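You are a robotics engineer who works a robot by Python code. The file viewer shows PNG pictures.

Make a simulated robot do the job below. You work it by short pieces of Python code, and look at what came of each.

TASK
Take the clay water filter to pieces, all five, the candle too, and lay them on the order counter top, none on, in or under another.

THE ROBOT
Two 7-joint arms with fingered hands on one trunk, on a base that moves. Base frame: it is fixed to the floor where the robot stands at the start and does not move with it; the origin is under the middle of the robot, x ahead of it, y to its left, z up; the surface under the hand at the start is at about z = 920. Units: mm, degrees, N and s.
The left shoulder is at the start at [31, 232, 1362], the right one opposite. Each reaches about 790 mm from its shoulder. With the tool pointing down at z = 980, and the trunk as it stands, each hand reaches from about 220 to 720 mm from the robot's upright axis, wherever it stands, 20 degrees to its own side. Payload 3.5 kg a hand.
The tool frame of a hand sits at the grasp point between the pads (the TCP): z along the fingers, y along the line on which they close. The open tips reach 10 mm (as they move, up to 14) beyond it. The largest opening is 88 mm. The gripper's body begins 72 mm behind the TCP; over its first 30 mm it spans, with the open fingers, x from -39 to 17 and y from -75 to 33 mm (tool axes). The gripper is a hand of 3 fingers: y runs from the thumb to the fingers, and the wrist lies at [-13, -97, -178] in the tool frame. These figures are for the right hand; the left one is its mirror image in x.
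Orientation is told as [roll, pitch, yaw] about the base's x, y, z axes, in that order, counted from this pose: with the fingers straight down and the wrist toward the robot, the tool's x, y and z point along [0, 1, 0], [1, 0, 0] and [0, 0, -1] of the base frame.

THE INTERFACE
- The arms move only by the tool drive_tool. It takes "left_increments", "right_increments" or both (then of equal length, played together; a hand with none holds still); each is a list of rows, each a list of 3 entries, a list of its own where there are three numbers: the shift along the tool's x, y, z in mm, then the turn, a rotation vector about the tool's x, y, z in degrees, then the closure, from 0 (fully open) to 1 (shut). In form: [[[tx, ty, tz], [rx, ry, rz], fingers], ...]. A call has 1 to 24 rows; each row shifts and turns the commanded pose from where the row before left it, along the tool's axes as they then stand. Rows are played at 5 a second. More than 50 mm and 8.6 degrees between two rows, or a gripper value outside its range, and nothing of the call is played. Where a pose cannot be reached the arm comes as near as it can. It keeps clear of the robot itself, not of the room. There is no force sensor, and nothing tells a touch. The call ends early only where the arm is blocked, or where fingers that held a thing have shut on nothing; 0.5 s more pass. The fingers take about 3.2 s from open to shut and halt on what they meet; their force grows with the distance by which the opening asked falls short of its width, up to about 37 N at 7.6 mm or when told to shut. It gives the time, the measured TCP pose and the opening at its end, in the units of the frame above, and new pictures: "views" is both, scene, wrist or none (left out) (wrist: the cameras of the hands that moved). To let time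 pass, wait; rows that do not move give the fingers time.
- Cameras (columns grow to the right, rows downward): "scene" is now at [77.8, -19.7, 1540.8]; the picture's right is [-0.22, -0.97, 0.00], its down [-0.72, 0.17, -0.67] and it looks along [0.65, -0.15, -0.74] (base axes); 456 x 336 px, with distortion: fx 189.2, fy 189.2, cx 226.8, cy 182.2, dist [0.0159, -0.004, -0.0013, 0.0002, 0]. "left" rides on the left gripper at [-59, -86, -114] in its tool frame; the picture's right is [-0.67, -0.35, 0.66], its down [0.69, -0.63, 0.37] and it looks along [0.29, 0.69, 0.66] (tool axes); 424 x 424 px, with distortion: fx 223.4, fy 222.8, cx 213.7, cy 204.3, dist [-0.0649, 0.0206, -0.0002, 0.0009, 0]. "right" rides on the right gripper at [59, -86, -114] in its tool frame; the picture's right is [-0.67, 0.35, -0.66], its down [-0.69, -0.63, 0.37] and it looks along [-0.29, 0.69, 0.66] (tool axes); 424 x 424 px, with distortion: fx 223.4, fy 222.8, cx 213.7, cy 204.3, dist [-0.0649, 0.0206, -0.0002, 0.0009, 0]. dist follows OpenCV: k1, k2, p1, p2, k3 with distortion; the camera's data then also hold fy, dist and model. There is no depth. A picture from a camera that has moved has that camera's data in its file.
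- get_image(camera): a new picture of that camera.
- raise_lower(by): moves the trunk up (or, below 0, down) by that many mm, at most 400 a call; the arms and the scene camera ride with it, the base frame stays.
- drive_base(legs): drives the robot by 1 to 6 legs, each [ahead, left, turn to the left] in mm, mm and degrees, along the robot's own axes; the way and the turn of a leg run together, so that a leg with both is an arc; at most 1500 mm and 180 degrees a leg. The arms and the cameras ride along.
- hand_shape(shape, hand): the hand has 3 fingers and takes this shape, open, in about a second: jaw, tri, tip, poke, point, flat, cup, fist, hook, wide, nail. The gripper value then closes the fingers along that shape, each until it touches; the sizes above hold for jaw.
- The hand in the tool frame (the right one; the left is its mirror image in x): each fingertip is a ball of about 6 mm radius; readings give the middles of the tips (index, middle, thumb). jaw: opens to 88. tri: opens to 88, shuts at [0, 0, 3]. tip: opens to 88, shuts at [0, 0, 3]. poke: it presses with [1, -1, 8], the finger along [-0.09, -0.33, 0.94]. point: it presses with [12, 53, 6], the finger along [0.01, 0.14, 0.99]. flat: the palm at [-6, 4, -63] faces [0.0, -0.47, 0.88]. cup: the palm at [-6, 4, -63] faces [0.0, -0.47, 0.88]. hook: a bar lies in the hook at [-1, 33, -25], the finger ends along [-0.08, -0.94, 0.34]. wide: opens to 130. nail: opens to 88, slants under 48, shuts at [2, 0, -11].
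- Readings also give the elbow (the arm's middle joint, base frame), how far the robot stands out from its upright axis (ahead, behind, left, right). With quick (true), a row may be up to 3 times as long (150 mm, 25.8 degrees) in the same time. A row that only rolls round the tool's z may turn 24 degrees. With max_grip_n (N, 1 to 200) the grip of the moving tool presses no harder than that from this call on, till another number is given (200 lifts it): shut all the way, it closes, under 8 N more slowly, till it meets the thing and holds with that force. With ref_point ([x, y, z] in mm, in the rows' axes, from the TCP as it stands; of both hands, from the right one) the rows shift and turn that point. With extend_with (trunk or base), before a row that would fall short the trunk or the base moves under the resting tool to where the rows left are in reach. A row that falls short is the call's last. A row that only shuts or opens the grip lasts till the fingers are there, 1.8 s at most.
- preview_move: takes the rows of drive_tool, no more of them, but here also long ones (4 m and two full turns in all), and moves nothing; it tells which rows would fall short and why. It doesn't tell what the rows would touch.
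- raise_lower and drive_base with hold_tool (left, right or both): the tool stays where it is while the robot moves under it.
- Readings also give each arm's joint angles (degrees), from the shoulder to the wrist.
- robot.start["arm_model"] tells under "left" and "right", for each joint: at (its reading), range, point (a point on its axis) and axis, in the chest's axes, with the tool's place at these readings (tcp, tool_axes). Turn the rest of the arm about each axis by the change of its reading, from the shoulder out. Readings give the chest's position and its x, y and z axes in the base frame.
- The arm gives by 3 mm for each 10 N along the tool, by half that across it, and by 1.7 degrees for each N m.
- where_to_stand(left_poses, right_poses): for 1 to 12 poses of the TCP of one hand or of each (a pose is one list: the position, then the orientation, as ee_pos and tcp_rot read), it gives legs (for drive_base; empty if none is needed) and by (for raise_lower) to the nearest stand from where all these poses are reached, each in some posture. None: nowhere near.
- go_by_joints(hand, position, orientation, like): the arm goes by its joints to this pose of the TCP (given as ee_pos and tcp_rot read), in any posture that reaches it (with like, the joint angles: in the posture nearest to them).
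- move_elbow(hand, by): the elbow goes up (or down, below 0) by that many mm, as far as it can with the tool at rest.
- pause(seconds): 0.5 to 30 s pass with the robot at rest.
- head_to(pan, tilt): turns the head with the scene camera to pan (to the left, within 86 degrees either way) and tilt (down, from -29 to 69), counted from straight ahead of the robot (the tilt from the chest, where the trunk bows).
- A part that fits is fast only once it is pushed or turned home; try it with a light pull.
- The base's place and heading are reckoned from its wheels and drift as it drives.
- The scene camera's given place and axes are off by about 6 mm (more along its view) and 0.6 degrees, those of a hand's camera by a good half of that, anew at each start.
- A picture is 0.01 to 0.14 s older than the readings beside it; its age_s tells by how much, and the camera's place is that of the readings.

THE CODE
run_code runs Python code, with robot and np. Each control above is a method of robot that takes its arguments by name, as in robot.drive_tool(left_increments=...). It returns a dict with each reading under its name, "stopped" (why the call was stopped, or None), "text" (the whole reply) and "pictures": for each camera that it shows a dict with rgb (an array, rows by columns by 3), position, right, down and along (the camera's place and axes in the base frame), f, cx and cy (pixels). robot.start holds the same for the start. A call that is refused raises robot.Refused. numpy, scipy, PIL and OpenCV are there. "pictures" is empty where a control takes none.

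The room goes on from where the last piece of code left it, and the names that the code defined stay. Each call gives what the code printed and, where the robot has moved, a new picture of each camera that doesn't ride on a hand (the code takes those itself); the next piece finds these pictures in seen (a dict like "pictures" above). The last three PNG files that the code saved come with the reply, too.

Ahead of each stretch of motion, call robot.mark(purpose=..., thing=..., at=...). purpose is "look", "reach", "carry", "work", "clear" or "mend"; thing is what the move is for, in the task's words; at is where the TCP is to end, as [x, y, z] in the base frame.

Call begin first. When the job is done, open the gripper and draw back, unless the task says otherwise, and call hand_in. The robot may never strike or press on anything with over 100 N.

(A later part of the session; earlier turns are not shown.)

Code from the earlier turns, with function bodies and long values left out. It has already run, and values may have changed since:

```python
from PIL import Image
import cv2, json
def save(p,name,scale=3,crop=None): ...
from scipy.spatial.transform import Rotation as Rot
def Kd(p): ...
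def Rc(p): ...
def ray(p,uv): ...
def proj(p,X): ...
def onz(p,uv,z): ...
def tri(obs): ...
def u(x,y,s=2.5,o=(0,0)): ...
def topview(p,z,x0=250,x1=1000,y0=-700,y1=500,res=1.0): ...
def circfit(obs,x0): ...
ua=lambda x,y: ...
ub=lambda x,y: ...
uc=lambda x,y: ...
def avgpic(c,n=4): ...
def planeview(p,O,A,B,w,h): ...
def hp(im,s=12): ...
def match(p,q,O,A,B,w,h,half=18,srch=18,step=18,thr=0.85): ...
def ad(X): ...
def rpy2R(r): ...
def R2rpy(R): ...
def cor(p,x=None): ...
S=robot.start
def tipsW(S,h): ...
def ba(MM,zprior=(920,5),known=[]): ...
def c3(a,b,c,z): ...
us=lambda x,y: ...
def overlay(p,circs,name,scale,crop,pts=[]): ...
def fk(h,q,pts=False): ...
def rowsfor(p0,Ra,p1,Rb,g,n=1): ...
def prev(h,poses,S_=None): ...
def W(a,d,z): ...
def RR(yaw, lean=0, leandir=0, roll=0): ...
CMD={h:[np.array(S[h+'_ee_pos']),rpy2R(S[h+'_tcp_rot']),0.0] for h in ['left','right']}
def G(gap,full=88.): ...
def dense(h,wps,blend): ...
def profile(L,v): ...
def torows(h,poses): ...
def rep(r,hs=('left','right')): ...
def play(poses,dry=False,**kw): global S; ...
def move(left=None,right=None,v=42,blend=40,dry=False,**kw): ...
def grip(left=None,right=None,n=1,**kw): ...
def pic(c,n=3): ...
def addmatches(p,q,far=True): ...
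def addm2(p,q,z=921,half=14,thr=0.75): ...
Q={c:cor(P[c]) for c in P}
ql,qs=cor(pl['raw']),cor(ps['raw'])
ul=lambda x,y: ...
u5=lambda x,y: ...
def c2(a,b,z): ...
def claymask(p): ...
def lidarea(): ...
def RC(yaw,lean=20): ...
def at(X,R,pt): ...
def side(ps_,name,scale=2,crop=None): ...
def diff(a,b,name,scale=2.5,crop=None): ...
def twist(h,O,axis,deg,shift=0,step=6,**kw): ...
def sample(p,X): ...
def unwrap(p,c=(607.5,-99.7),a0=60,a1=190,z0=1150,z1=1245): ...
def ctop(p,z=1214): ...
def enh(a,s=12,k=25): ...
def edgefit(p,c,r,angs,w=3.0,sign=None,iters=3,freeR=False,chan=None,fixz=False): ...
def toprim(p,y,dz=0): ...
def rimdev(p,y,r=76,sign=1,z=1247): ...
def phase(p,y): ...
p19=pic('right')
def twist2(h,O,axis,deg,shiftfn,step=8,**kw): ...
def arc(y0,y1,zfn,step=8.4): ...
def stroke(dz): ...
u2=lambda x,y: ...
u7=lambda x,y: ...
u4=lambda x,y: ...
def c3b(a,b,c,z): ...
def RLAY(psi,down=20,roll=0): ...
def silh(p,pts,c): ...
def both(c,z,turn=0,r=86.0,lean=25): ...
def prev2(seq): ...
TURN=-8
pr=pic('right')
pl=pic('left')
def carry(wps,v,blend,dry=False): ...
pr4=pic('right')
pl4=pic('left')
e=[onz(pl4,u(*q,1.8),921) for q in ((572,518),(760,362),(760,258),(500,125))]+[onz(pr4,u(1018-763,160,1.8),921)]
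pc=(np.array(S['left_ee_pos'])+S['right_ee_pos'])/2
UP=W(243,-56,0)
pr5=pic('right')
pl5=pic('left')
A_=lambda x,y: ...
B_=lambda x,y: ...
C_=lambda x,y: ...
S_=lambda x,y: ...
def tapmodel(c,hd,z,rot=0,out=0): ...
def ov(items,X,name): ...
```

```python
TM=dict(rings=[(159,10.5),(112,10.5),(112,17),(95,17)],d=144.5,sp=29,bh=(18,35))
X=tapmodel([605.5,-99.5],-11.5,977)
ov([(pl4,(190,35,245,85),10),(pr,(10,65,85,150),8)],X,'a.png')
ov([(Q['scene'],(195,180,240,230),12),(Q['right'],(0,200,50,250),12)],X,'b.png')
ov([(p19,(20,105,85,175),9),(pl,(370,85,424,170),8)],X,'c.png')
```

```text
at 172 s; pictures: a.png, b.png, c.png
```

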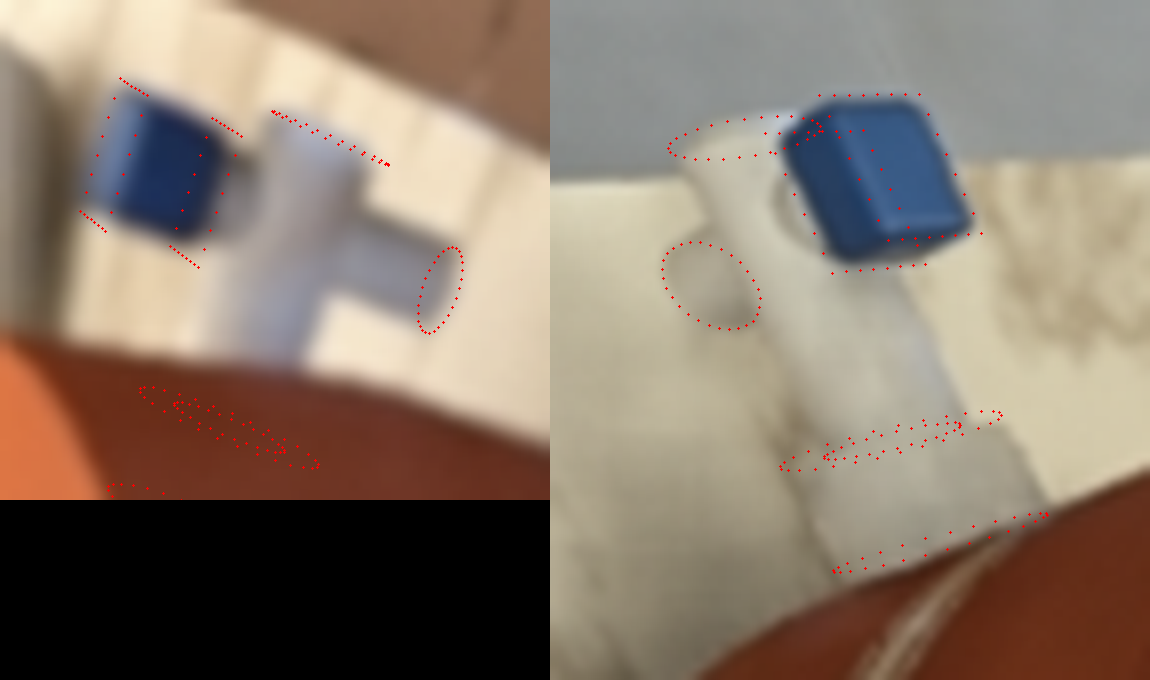

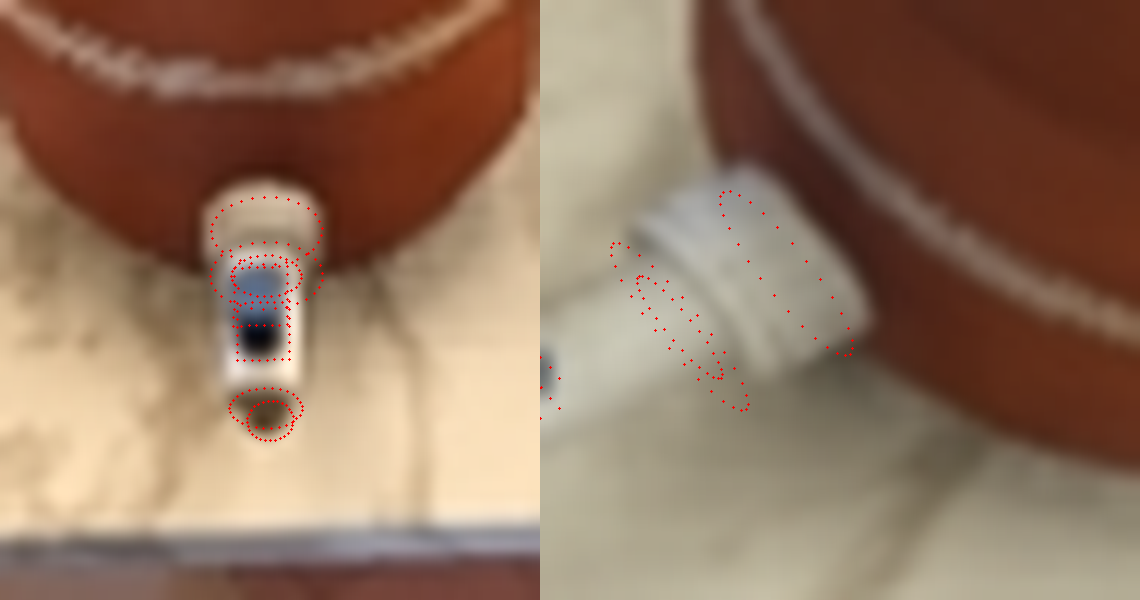

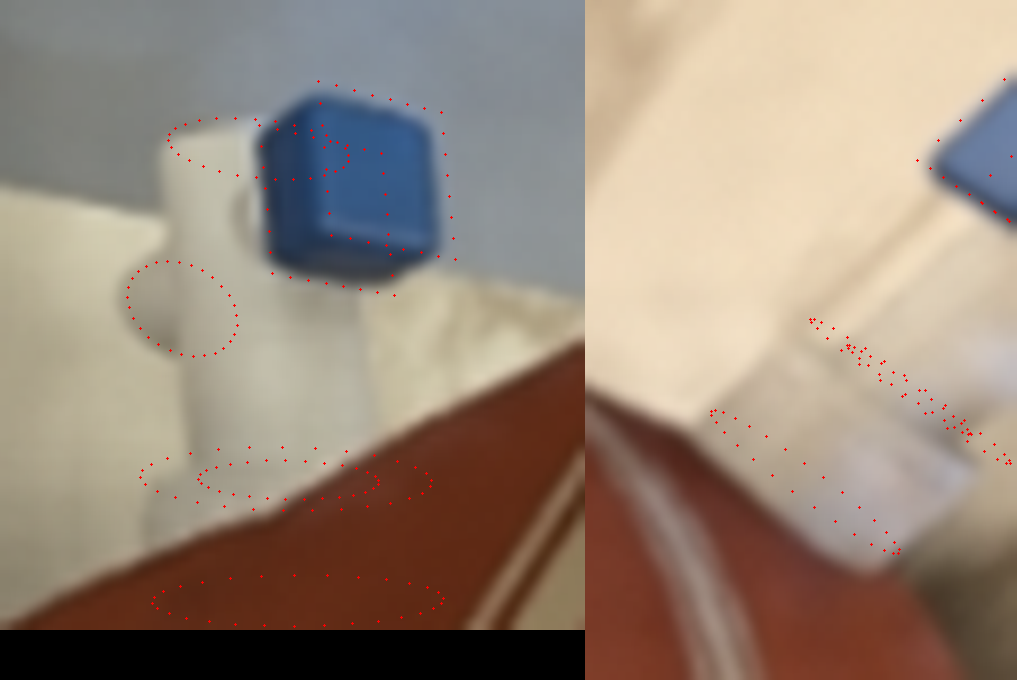

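```python
TM=dict(rings=[(158,10.3),(108,10.5),(108,17),(91,17)],d=144.5,sp=29,bh=(17,33.5))
THD=-11.4;TZ=978.5;LC=np.array([605.5,-99.5,0])
def taxis(): return np.array([np.cos(np.radians(THD)),np.sin(np.radians(THD)),0])
def RT(phi,tilt=0): # phi: counter-clockwise as seen from the robot; 0 = tool x up
    return Rot.from_rotvec(-taxis()*np.radians(phi)).as_matrix()@RLAY(THD,0,0)@Rot.from_euler('x',tilt,degrees=True).as_matrix()
def TP(d): return LC+[0,0,TZ]-taxis()*d
for phi in (-180,-90,0,90): print(phi,'wrist',TP(147)+RT(phi)@[-13,-97,-178],'cam',TP(147)+RT(phi)@[59,-86,-114], np.degrees(Rot.from_matrix(CMD['right'][1].T@RT(phi)).magnitude()))
def prevLR(wl,wr):
    kw={};n=max(len(wl),len(wr))
    for h,w in (('left',wl),('right',wr)):
        p,R,_=CMD[h];rows=[]
        for s_ in w+[w[-1]]*(n-len(w)):
            rows+=rowsfor(p,R,np.array(s_[0],float),s_[1],.5,1);p,R=np.array(s_[0],float),s_[1]
        kw[h+'_increments']=rows
    print(robot.preview_move(**kw)['text'])
bu=both(UP,1130,TURN)
wl=[bu['left'],both(LC,1135,10)['left'],both(LC,1070,10)['left']]
for start in (-180,-270,-360):
    wr=[bu['right'],([430,-60,1120],RT(-180)@Rot.from_euler('y',25,degrees=True).as_matrix()),(TP(210),RT((start-180)/2)),(TP(190),RT(start)),(TP(147),RT(start))]+[(TP(147),RT(a)) for a in range(start+30,start+391,30)]
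    print(start);prevLR(wl,wr)
```

```text
-180 wrist [ 267.7 -130.3  991.5] cam [ 332.7 -132.2  919.5] 65.07912628102336
-90 wrist [ 289.5  -22.5 1075.5] cam [ 338.  -105.7 1064.5] 105.19992381419755
0 wrist [306.1  59.8 965.5] cam [ 366.6   36.4 1037.5] 178.1733720030847
90 wrist [284.3 -48.  881.5] cam [361.3   9.9 892.5] 108.41743259105048
-180
right hand would fall short: row 12, 13, 14, 15, 16, 17, 18 (row 12: the arm would meet the robot's body; short by 0.0 mm and 13.0 degrees; another posture of the arm reaches the last pose; with extend_with the robot looks for a place from which the rows are in reach)
left fingertips at the last pose, as now bent (base frame): [[585.0, -21.0, 1068.0], [598.0, -20.0, 1074.0], [587.0, -8.0, 1072.0]]
right fingertips at the last pose, as now bent (base frame): [[464.0, -71.0, 968.0], [464.0, -63.0, 979.0], [460.0, -80.0, 979.0]]
-270
right hand would fall short: row 15, 16, 17, 18 (row 15: the arm would meet the robot's body; short by 0.0 mm and 12.0 degrees; another posture of the arm reaches the last pose; with extend_with the robot looks for a place from which the rows are in reach)
left fingertips at the last pose, as now bent (base frame): [[585.0, -21.0, 1068.0], [598.0, -20.0, 1074.0], [587.0, -8.0, 1072.0]]
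right fingertips at the last pose, as now bent (base frame): [[465.0, -66.0, 979.0], [462.0, -75.0, 987.0], [461.0, -76.0, 970.0]]
-360
right hand would fall short: row 4, 5, 6, 7, 8 (row 4: joint 7 at its end (1 is at the shoulder); short by 18.0 mm and 81.0 degrees; another posture of the arm reaches the last pose; with extend_with the robot looks for a place from which the rows are in reach)
left fingertips at the last pose, as now bent (base frame): [[585.0, -21.0, 1068.0], [598.0, -20.0, 1074.0], [587.0, -8.0, 1072.0]]
right fingertips at the last pose, as now bent (base frame): [[463.0, -76.0, 985.0], [460.0, -84.0, 975.0], [462.0, -67.0, 974.0]]
at 172 s; pictures: scene
```

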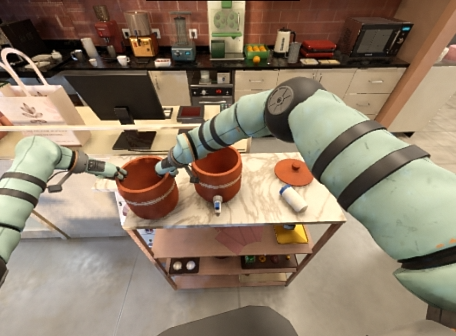

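```python
UC=np.array([593.5+2,152.5,0])
def handpts(h,p,R,gap):
    g=gap/2+6;sg=1 if h=='right' else -1
    L=[([5,g,3],7),([-9,g,3],7),([0,-g,3],8),([5,48,-25],10),([-14,48,-25],10),([0,-g-8,-20],10),([0,-42,-50],17),([0,20,-70],22),([-10,-45,-90],32),([-13,-70,-135],45),([-13,-97,-178],55),([59,-86,-114],22)]
    return [(p+R@(np.array(q,float)*[sg,1,1]),r) for q,r in L]
def dpot(X,c,top,r=97):
    rr=np.linalg.norm((X-c)[:2])
    if X[2]>top: return np.hypot(max(abs(rr-82)-6,0),X[2]-top)
    ro=np.interp(X[2],[top-50,top],[r,88]);return max(rr-ro,ro-11-rr)
def dcounter(X):
    a,d=ad(X);return np.hypot(max(-169-d,0),max(X[2]-921,0))
def clear(h,wps,blend=40,tap=True):
    f,L=dense(h,wps,blend);best={}
    TX=tapmodel(LC,THD,TZ)
    for t in np.linspace(0,1,80):
        p,R,g=f(t*L)
        for i,(X,r) in enumerate(handpts(h,p,R,88*(1-g))):
            ds=dict(up=dpot(X,UC,1089),low=dpot(X,LC,1095),cnt=dcounter(X))
            if tap: ds['tap']=np.linalg.norm(TX-X,axis=1).min()
            for k,d in ds.items():
                if k not in best or d-r<best[k][0]: best[k]=(round(float(d-r)),i,round(float(t),2))
    print(h,round(L),best)
CMD['left'][0]=CMD['left'][0]+[-2,2,0.8];CMD['right'][0]=CMD['right'][0]+[-3,2,0]
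g0={h:CMD[h][2] for h in ('left','right')}
for h in g0: CMD[h][2]=G(38)
wl=[(CMD['left'][0]+[0,-3,85],None),(np.array([597,-16,1205.]),RR(-82,12,8))]
wr=[(CMD['right'][0]+[0,3,80],None),([425,-45,1100],RT(-180)@Rot.from_euler('y',30,degrees=True).as_matrix(),G(42)),(TP(200),RT(-180),G(44))]
clear('left',wl);clear('right',wr);move(left=wl,right=wr,dry=True)
for h in g0: CMD[h][2]=g0[h]
```

```text
left 342 {'up': (8, 2, 0.0), 'low': (89, 0, 0.82), 'cnt': (127, 0, 0.0), 'tap': (216, 0, 0.95)}
right 446 {'up': (8, 1, 0.06), 'low': (33, 6, 0.0), 'cnt': (54, 0, 1.0), 'tap': (34, 2, 0.89)}
13 every row is in reach
left fingertips at the last pose, as now bent (base frame): [[595.0, -24.0, 1201.0], [609.0, -23.0, 1204.0], [597.0, -11.0, 1204.0]]
right fingertips at the last pose, as now bent (base frame): [[415.0, -60.0, 971.0], [415.0, -57.0, 984.0], [411.0, -72.0, 976.0]]
at 172 s; pictures: scene
```

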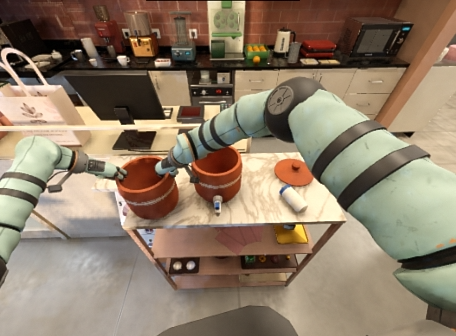

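```python
robot.mark(purpose='clear',thing='upper pot of the clay water filter',at=[582,69,1140])
grip(left=G(40),right=G(40))
robot.mark(purpose='reach',thing='tap of the clay water filter',at=[float(v) for v in TP(147)])
move(left=wl,right=wr,v=38)
pr6=pic('right');pl6=pic('left');ps6=pic('scene')
X=tapmodel(LC,THD,TZ)
ov([(pr6,(0,0,424,424),2.5)],X,'a.png');ov([(pl6,(0,0,424,424),2.5)],X,'b.png');save(ps6,'c.png',6,(100,120,270,260))
```

```text
t 174.6 stopped None chest [-23.7, 1.1, 1335.3]
  left [608.2, 235.2, 1060.5] [24.9, -0.2, -97.8] gap 39.8 err [ 1.2 -1.5  0.4] [-0.2  0.1  0.2] 
    tips [[-4.8, 26.2, 3.3], [9.0, 25.7, 2.4], [-0.1, -27.8, 1.2]] q [50.8, 34.1, -19.8, 54.2, 108.7, -91.2, -72.8] elbow [268.4, 362.5, 1209.6]
  right [583.8, 61.9, 1057.0] [-24.7, 0.4, 82.2] gap 40.2 err [ 1.7 -4.5 -2.3] [-0.4  0.4  0.2] 
    tips [[5.1, 25.2, 3.1], [-8.9, 26.3, 3.5], [0.4, -25.5, 1.6]] q [101.9, 14.5, -126.2, 62.2, -26.8, 10.4, 112.7] elbow [329.7, -185.0, 1388.5]
{"left joints allow a turn about the tool's z of": [40.0, -150.0], "right joints allow a turn about the tool's z of": [50.0, -40.0]}
t 178.6 stopped None chest [-24.1, -0.0, 1335.7]
  left [598.6, -17.9, 1205.7] [11.7, -0.1, -81.9] gap 39.8 err [ 1.6 -1.9  0.7] [-0.1  0.3  0.1] 
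    tips [[-4.8, 26.2, 3.3], [9.0, 25.7, 2.4], [-0.1, -27.8, 1.2]] q [77.3, 16.8, -35.5, 53.1, 99.6, -89.4, -19.5] elbow [331.1, 230.8, 1303.0]
  right [410.0, -64.2, 977.4] [-89.8, 0.4, 79.0] gap 43.3 err [ 0.6 -4.2 -1.1] [-0.4  0.3  0.4] 
    tips [[4.6, 26.4, 3.2], [-9.3, 28.5, 3.2], [0.8, -28.9, 1.6]] q [68.0, 21.0, -133.0, 101.5, -0.6, -119.6, 89.6] elbow [301.2, -273.5, 1221.4]
{"left joints allow a turn about the tool's z of": [20.0, -140.0], "right joints allow a turn about the tool's z of": [90.0, -110.0]}
at 179 s; pictures: scene, a.png, b.png, c.png
```

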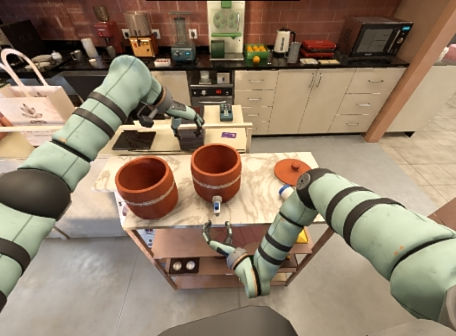

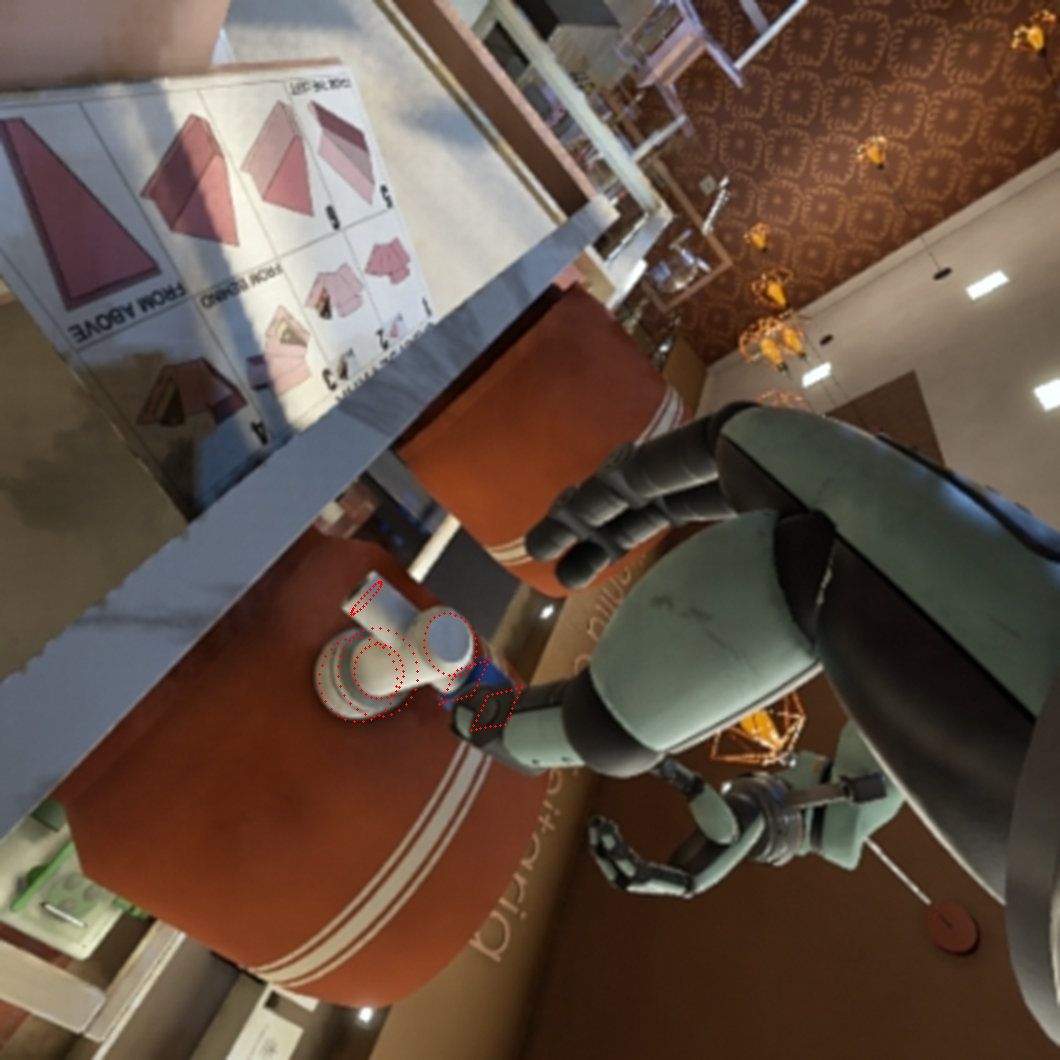

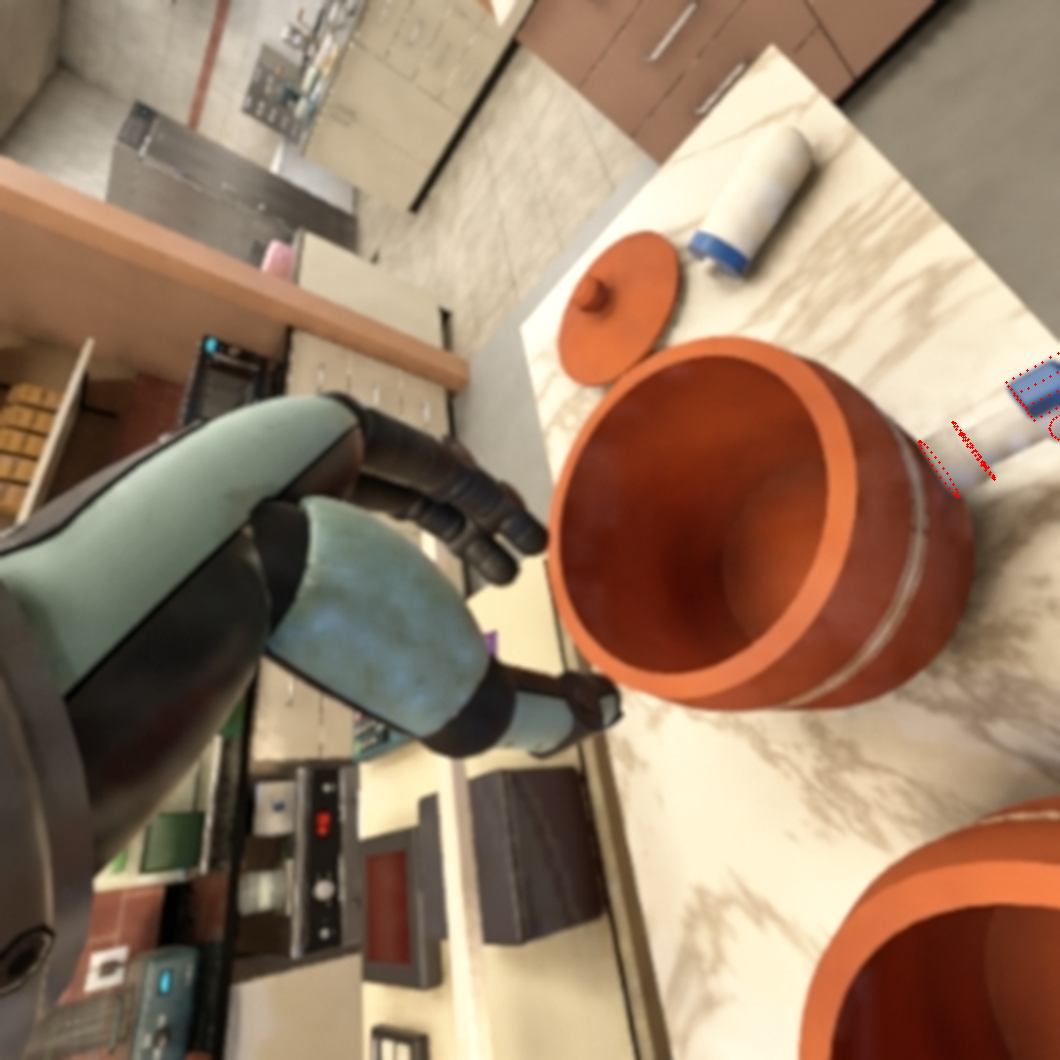

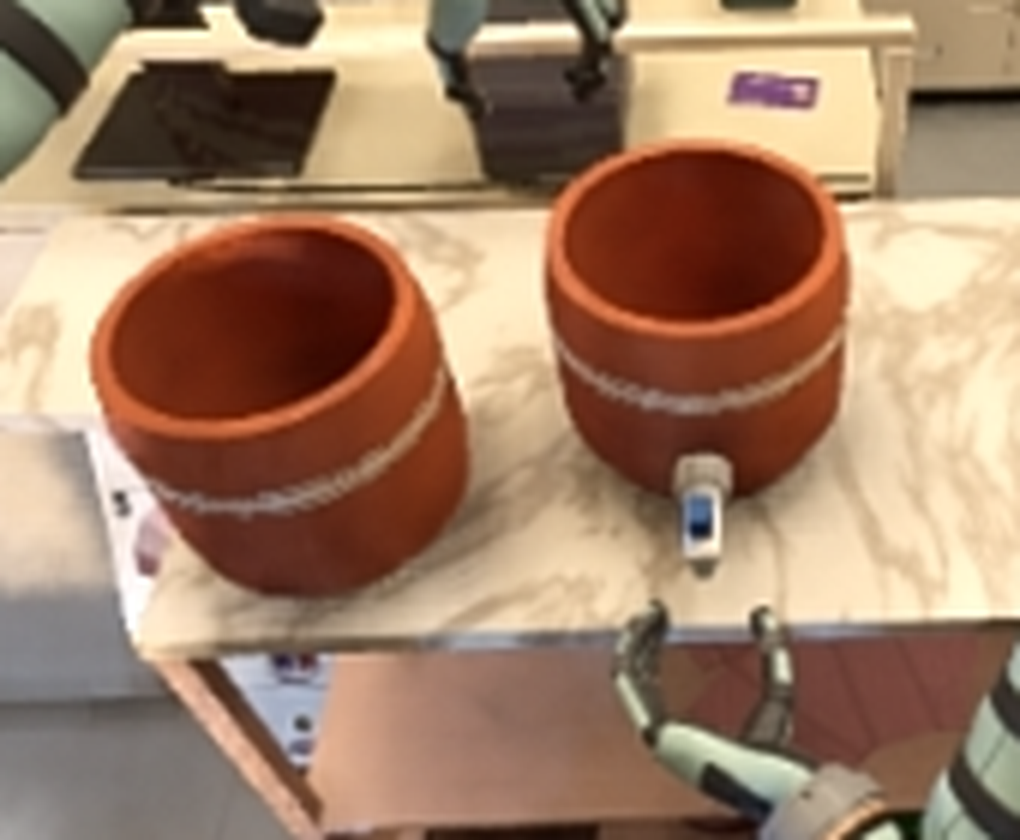

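```python
print(edgefit(pl6,[605,-99,1093],76,np.arange(0,360,5),sign=1,w=5,freeR=True,fixz=True),edgefit(pl6,[605,-99,1093],87,np.arange(60,200,5),sign=-1,w=4,freeR=True,fixz=True))
print(circfit([(pl6,[u(*q) for q in [(563,560),(720,358),(828,490),(665,672),(620,410),(790,600)]]),(ps6,[u(*q,6,(100,120)) for q in [(565,240),(695,152),(824,232),(695,322),(610,300),(790,295)]])],[605,-99,1093,76]))
TZ=977.2
ov([(pr6,(115,215,215,305),10)],tapmodel(LC,THD,TZ),'a.png');save(pr6,'b.png',10,(115,215,215,305))
```

```text
(array([ 608.1,  -99.6, 1093. ,   78.2]), 0.19, 72) (array([ 607.7,  -98.9, 1093. ,   88.2]), 0.15, 28)
(array([ 609.4,  -99.9, 1089.5,   77.3]), np.float64(1.3841878575377515))
at 179 s; pictures: a.png, b.png
```

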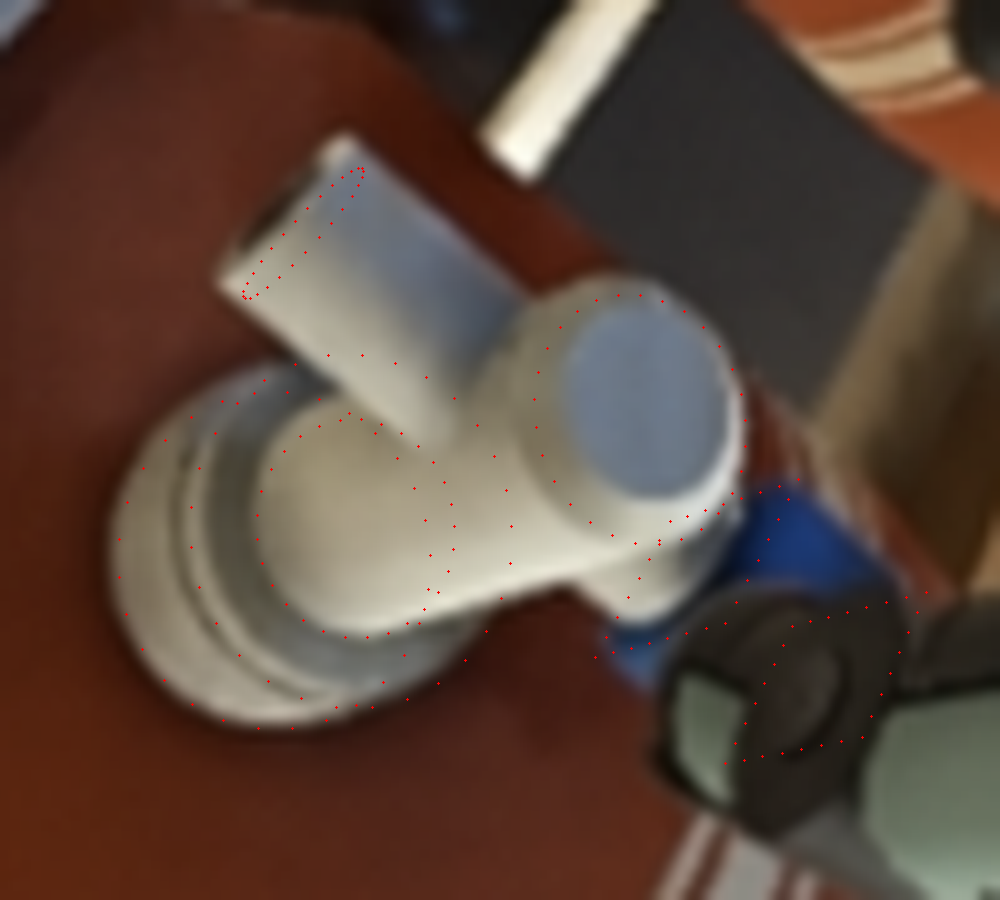

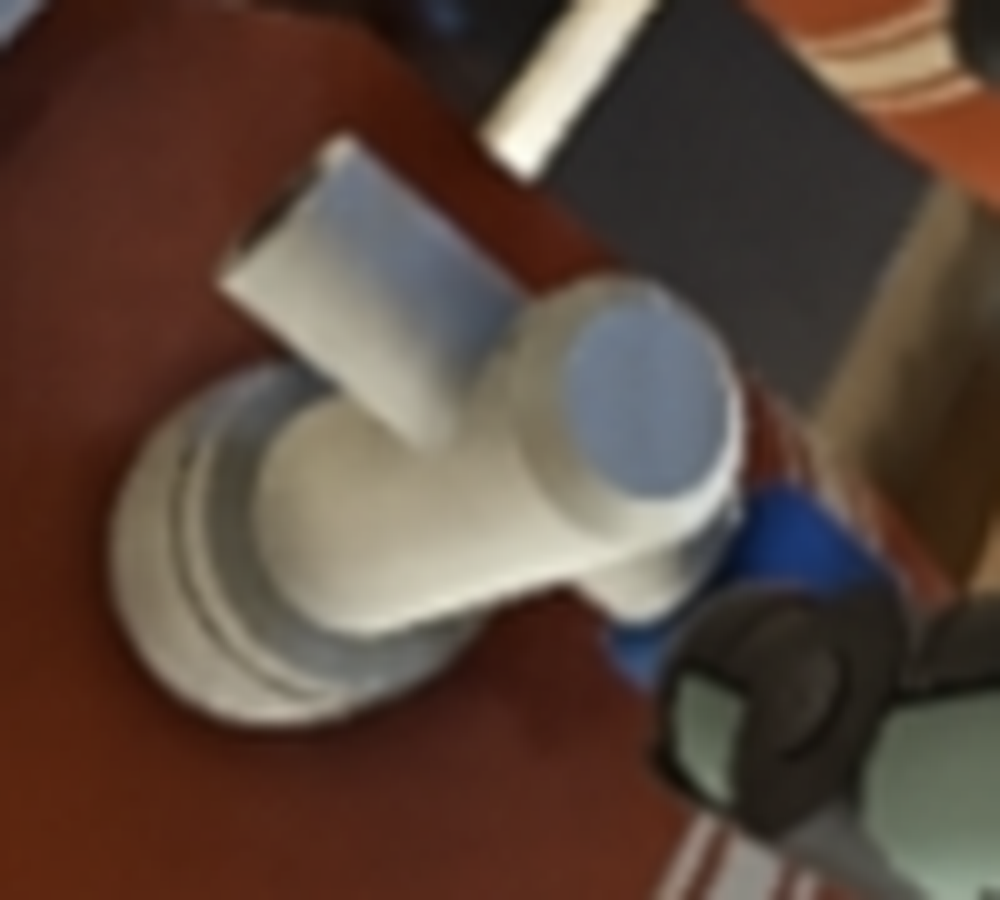

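```python
CMD['right'][0]=CMD['right'][0]+[1.1,-4.3,-1.6];CMD['right'][1]=Rot.from_rotvec(np.radians([-.35,.3,.3])).as_matrix()@CMD['right'][1]
CMD['left'][0]=CMD['left'][0]+[1.4,-1.7,0.5]
TZ=976.7
LCl=np.array([607,-99.3,0])
wl=[both(LCl,1125,12,r=85,lean=20)['left']+(G(36),),both(LCl,1070,12,r=87,lean=20)['left']+(G(34),)]
TPT=[-1,0,3]
wr=[(at(TP(143),RT(-180),TPT),RT(-180),G(40))]
clear('left',wl);clear('right',wr)
move(left=wl,right=wr,v=26)
grip(left=1.0,max_grip_n=25)
pr7=pic('right');pl7=pic('left');ps7=pic('scene')
X=tapmodel(LC,THD,TZ)
ov([(pr7,(130,190,270,330),6)],X,'a.png');ov([(pl7,(0,0,424,424),2.5)],X,'b.png');ov([(ps7,(170,170,260,250),10)],X,'c.png')
```

```text
left 134 {'up': (38, 6, 1.0), 'low': (6, 1, 0.82), 'cnt': (140, 0, 1.0), 'tap': (103, 0, 1.0)}
right 52 {'up': (119, 3, 1.0), 'low': (40, 2, 1.0), 'cnt': (40, 3, 1.0), 'tap': (9, 0, 0.75)}
t 180.5 stopped None chest [-24.6, -0.5, 1336.2]
  left [587.2, -15.1, 1071.0] [19.8, 0.0, -78.3] gap 31.8 err [ 0.2 -0.5 -1.5] [-0.   0.2 -0.3] 
    tips [[-4.3, 23.2, 3.6], [8.9, 22.8, 3.2], [0.3, -22.9, 2.6]] q [60.1, 16.8, -42.1, 65.8, 77.3, -70.0, -21.6] elbow [300.8, 255.6, 1212.8]
  right [462.0, -71.1, 976.2] [-89.9, -0.1, 78.4] gap 40.6 err [-0.4 -0.5  0.5] [ 0.1  0.1 -0.2] 
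    tips [[4.5, 25.7, 3.1], [-9.2, 25.9, 3.2], [-0.6, -27.4, 1.7]] q [69.1, 23.5, -130.1, 94.6, -7.2, -107.2, 87.3] elbow [305.8, -283.9, 1229.4]
{"left joints allow a turn about the tool's z of": [40.0, -100.0], "right joints allow a turn about the tool's z of": [90.0, -110.0]}
t 182.6 stopped None chest [-24.6, -0.5, 1336.2]
  left [586.7, -14.7, 1070.7] [19.8, 0.1, -78.2] gap 4.2 err [-0.3 -0.1 -1.8] [ 0.1  0.2 -0.2] 
    tips [[-6.0, 6.9, 3.3], [9.8, 8.0, 2.8], [-1.5, -7.9, 2.0]] q [60.0, 16.9, -42.1, 66.0, 77.2, -70.1, -21.4] elbow [299.6, 257.4, 1216.0]
{"left joints allow a turn about the tool's z of": [40.0, -100.0]}
at 183 s; pictures: scene, a.png, b.png, c.png
```

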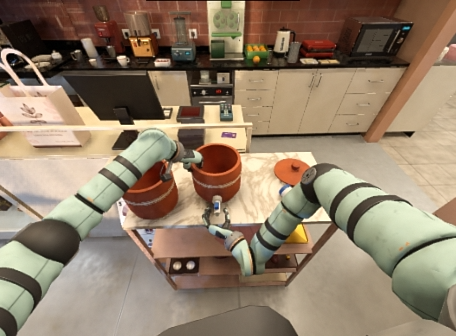

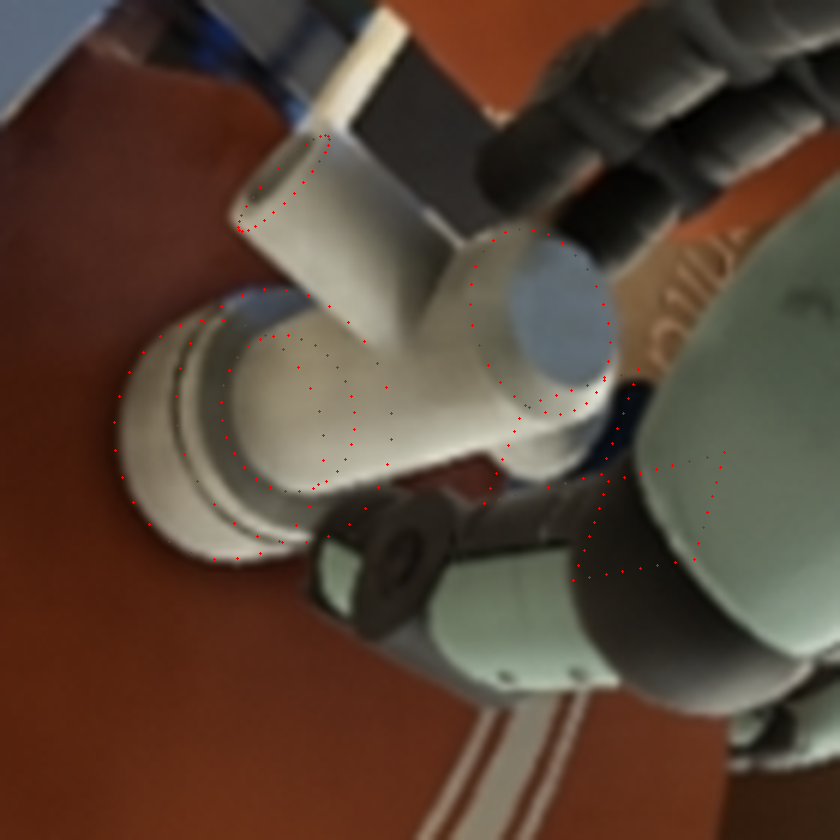

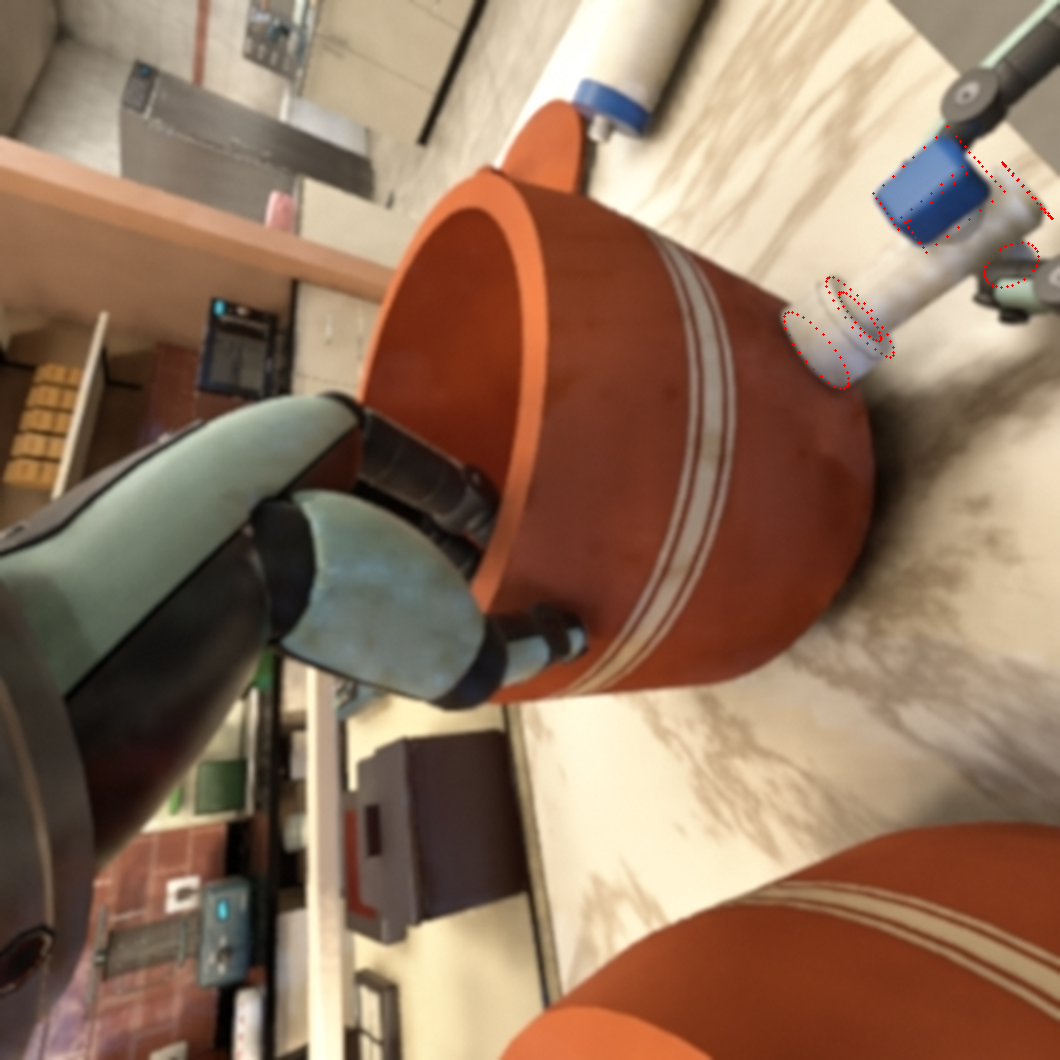

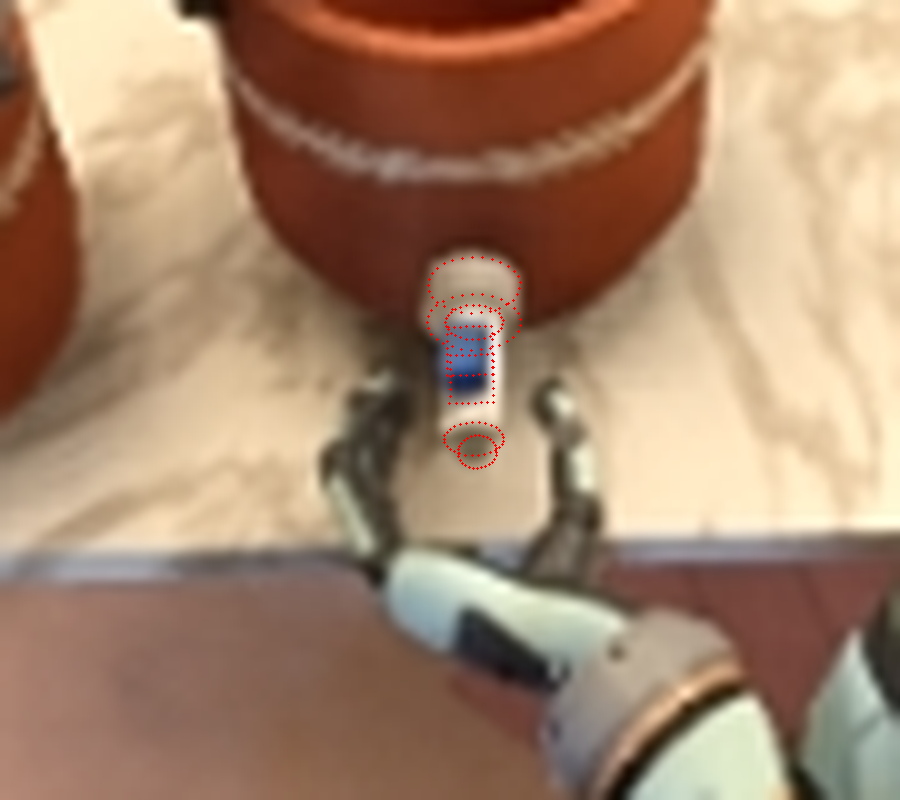

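```python
grip(right=1.0,max_grip_n=30)
def look(n=2):
    global qr,ql,qs
    qr=pic('right',n);ql=pic('left',n);qs=pic('scene',n)
    ov([(qr,(130,190,270,330),4.5),(ql,(294,10,424,170),4),(qs,(185,185,250,250),8)],np.array([[0,0,5000.]]),'a.png')
look()
```

```text
t 184.7 stopped None chest [-24.4, -0.3, 1336.2]
  right [461.9, -69.9, 974.7] [-89.9, -0.1, 78.5] gap 13.3 err [-0.5  0.7 -1. ] [ 0.1  0.1 -0.1] 
    tips [[5.4, 12.6, 2.7], [-9.8, 11.3, 3.2], [1.1, -14.7, 1.8]] q [69.1, 23.4, -130.1, 94.5, -7.2, -107.1, 87.3] elbow [305.8, -283.9, 1229.4]
{"right joints allow a turn about the tool's z of": [90.0, -110.0]}
at 185 s; pictures: scene, a.png
```

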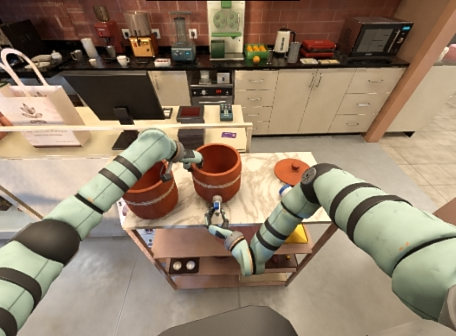

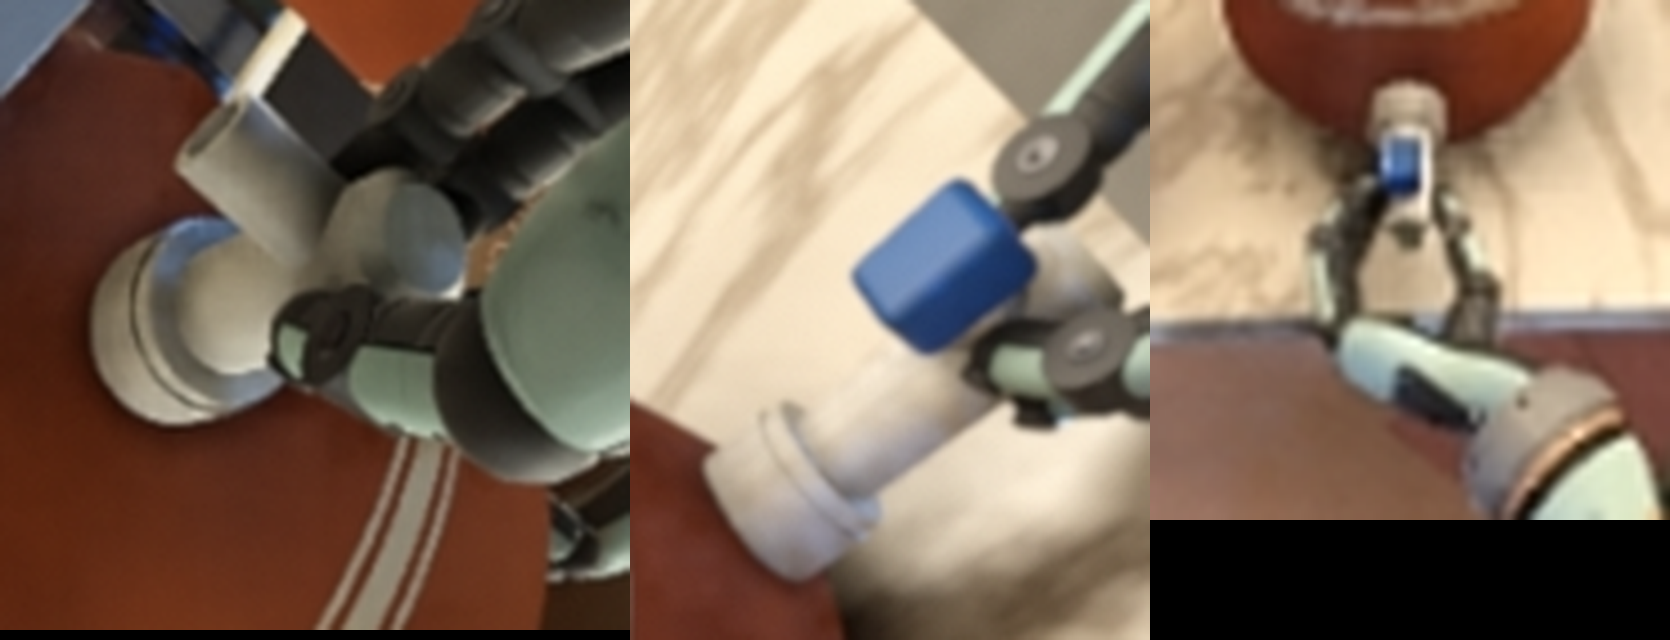

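```python
robot.mark(purpose='work',thing='tap of the clay water filter',at=[float(v) for v in TP(156)])
TS=dict(phi=-180.,d=143.)
def roll(phi1,d1=None,step=12,ramp=None,g=None,dry=False,**kw):
    phi0,d0=TS['phi'],TS['d'];d1=d0 if d1 is None else d1;poses=[]
    off=CMD['right'][0]-at(TP(d0),RT(phi0),TPT)
    for t in profile(abs(phi1-phi0),step):
        R=RT(phi0+(phi1-phi0)*t);d=d0+(d1-d0)*(t if ramp is None else ramp(t))
        poses.append((at(TP(d),R,TPT)+off*(1-t),R,CMD['right'][2] if g is None else g))
    play({'right':poses},dry,**kw)
    if not dry: TS.update(phi=phi1,d=d1)
roll(-135,143.2,step=6);look()
```

```text
t 187.2 stopped None chest [-24.7, 1.5, 1335.3]
  right [462.3, -69.2, 979.2] [-90.5, 44.5, 78.6] gap 11.6 err [0.3 2.1 3.2] [ 0.4 -0.4  0.4] 
    tips [[2.8, 13.4, 3.4], [-10.2, 7.2, 1.9], [10.4, -11.1, 1.4]] q [79.1, 23.2, -127.1, 103.9, 16.9, -91.0, 36.6] elbow [321.9, -269.3, 1280.9]
{"right joints allow a turn about the tool's z of": [130.0, -110.0]}
at 187 s; pictures: scene, a.png
```

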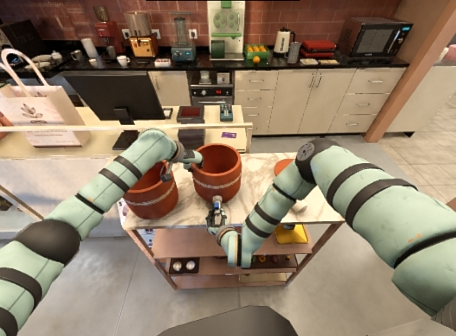

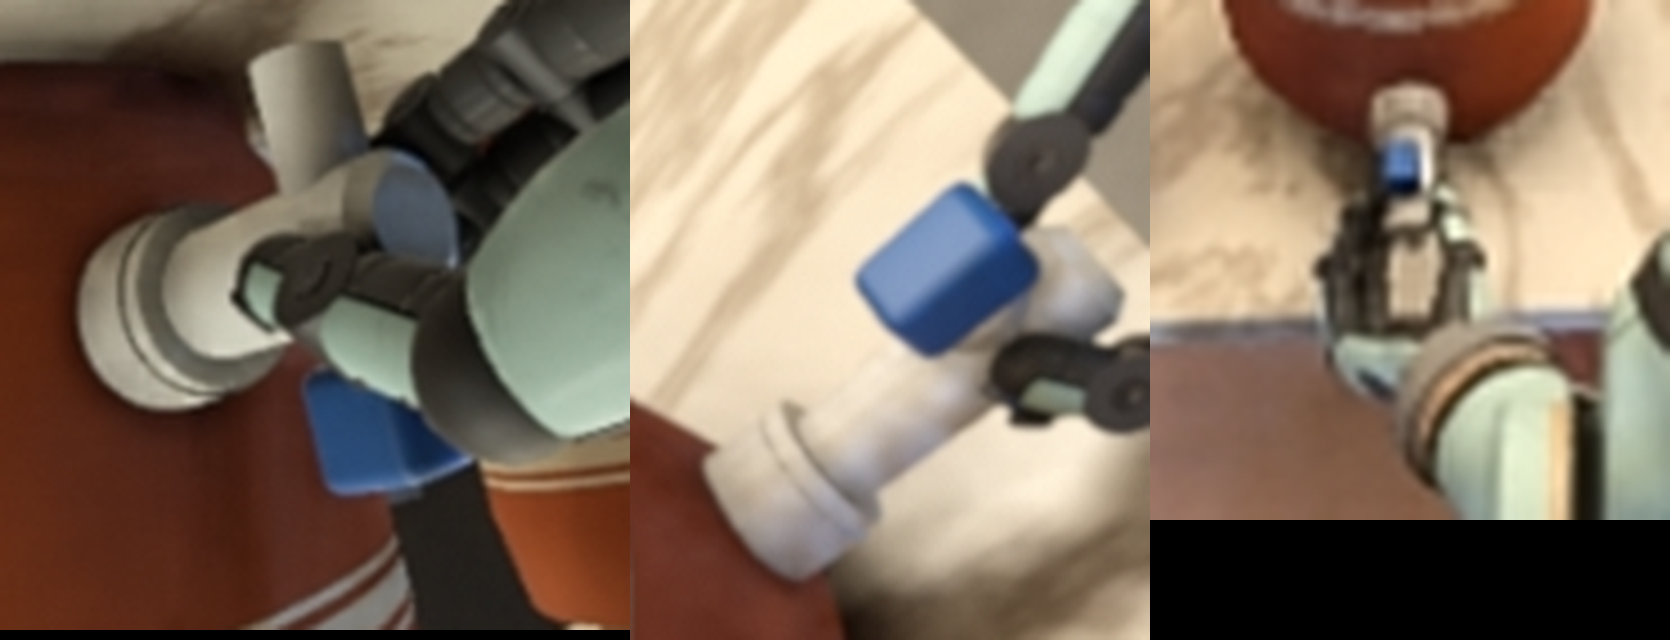

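```python
side_=np.array([-taxis()[1],taxis()[0],0])
for q in [(362,378),(345,400),(338,435),(320,460),(325,490),(345,530),(370,575),(472,440)]:
    Y=onz(ps7,u(*q,10,(170,170)),983)-TP(0);print(round(Y@side_,1),round(-Y@taxis(),1),end=' | ')
print()
for q in [(100,552),(800,535)]:
    Y=onz(ps7,u(*q,10,(170,170)),921)-TP(0);print('edge',round(-Y@taxis(),1))
for q in [(890,2),(1056,185)]:
    Y=onz(pl7,u(*q),921)-TP(0);print('edge',round(-Y@taxis(),1))
```

```text
39.0 135.5 | 44.5 144.5 | 46.2 158.8 | 51.8 168.6 | 49.5 180.5 | 42.1 195.9 | 33.2 212.8 | 0.3 162.5 | 
edge 165.2
edge 167.5
edge 167.5
edge 165.2
at 187 s; pictures: none, as the robot has not moved
```

```python
grip(right=G(35))
roll(-105,145,step=6);look()
```

```text
t 188.8 stopped None chest [-25.6, -1.3, 1336.9]
  right [461.4, -72.0, 976.1] [-90.2, 45.0, 78.5] gap 36.9 err [-0.6 -0.7  0.1] [-0.  -0.1  0. ] 
    tips [[5.2, 24.7, 2.9], [-9.9, 22.7, 3.0], [-0.3, -24.8, 2.3]] q [78.9, 23.1, -127.2, 103.9, 17.5, -91.3, 36.4] elbow [322.3, -265.9, 1284.2]
{"right joints allow a turn about the tool's z of": [130.0, -110.0]}
t 190.5 stopped None chest [-25.2, -0.8, 1336.9]
  right [461.2, -70.4, 977.5] [-90.6, 74.6, 78.1] gap 33.9 err [1.  0.8 1.1] [ 0.4 -0.2  0.1] 
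    tips [[4.3, 25.0, 2.9], [-9.4, 20.8, 3.5], [3.1, -22.5, 3.8]] q [86.0, 15.1, -127.6, 101.4, 45.3, -91.7, 11.0] elbow [329.6, -210.1, 1305.9]
{"right joints allow a turn about the tool's z of": [160.0, -80.0]}
at 190 s; pictures: scene, a.png
```

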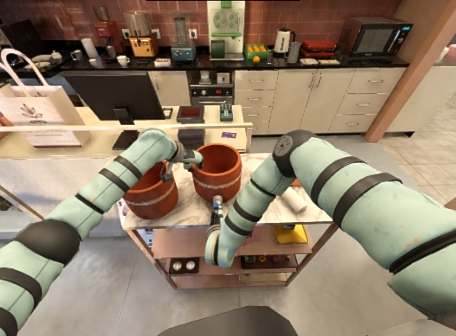

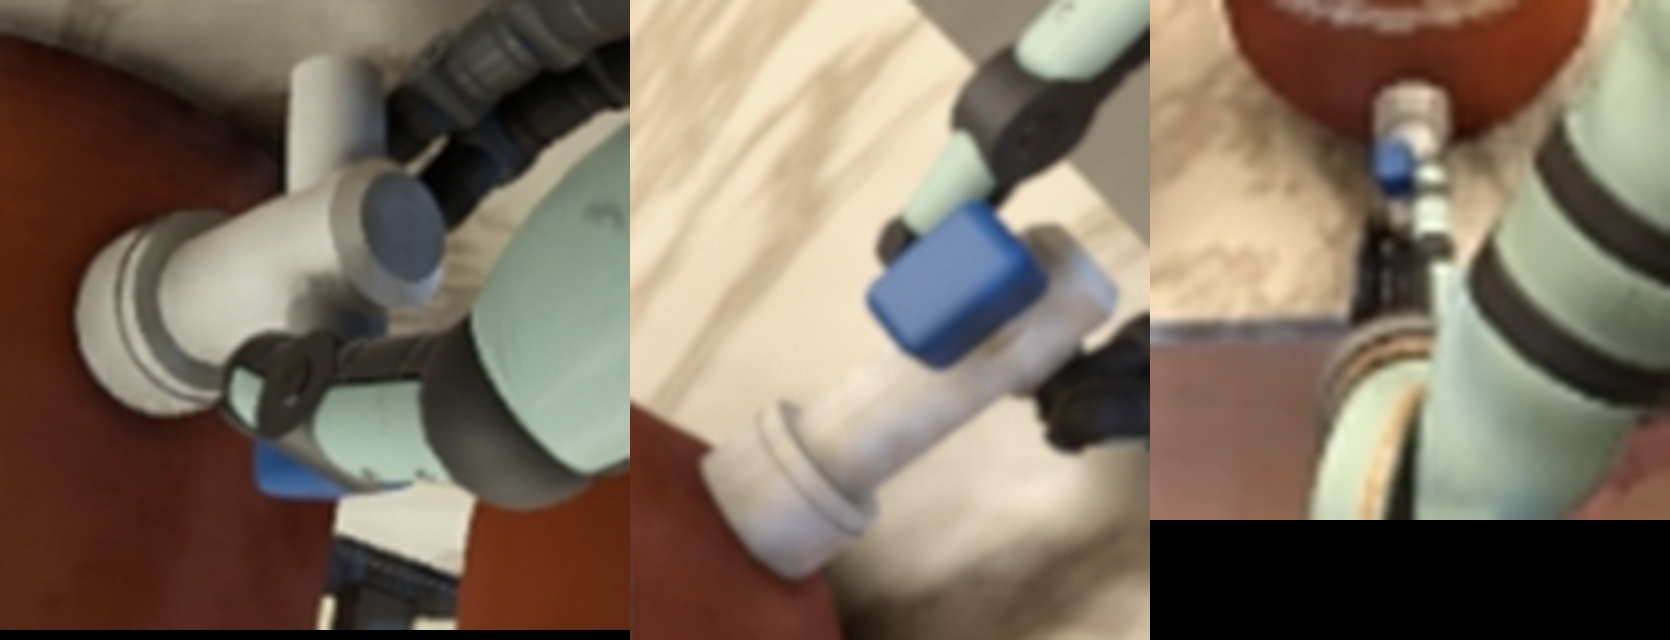

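```python
roll(-30,145.5,step=10);look()
```

```text
t 192.8 stopped None chest [-24.3, 0.4, 1334.5]
  right [460.0, -70.7, 977.1] [89.8, 30.1, -101.6] gap 34.6 err [ 0.2 -0.1 -0.5] [ 0.1  0.1 -0.1] 
    tips [[4.6, 23.0, 2.8], [-8.1, 24.2, 3.4], [-0.5, -24.0, 2.7]] q [73.6, -1.5, -119.8, 69.6, 92.8, -137.7, -41.3] elbow [294.7, -149.5, 1223.5]
{"right joints allow a turn about the tool's z of": [240.0, -40.0]}
at 193 s; pictures: scene, a.png
```

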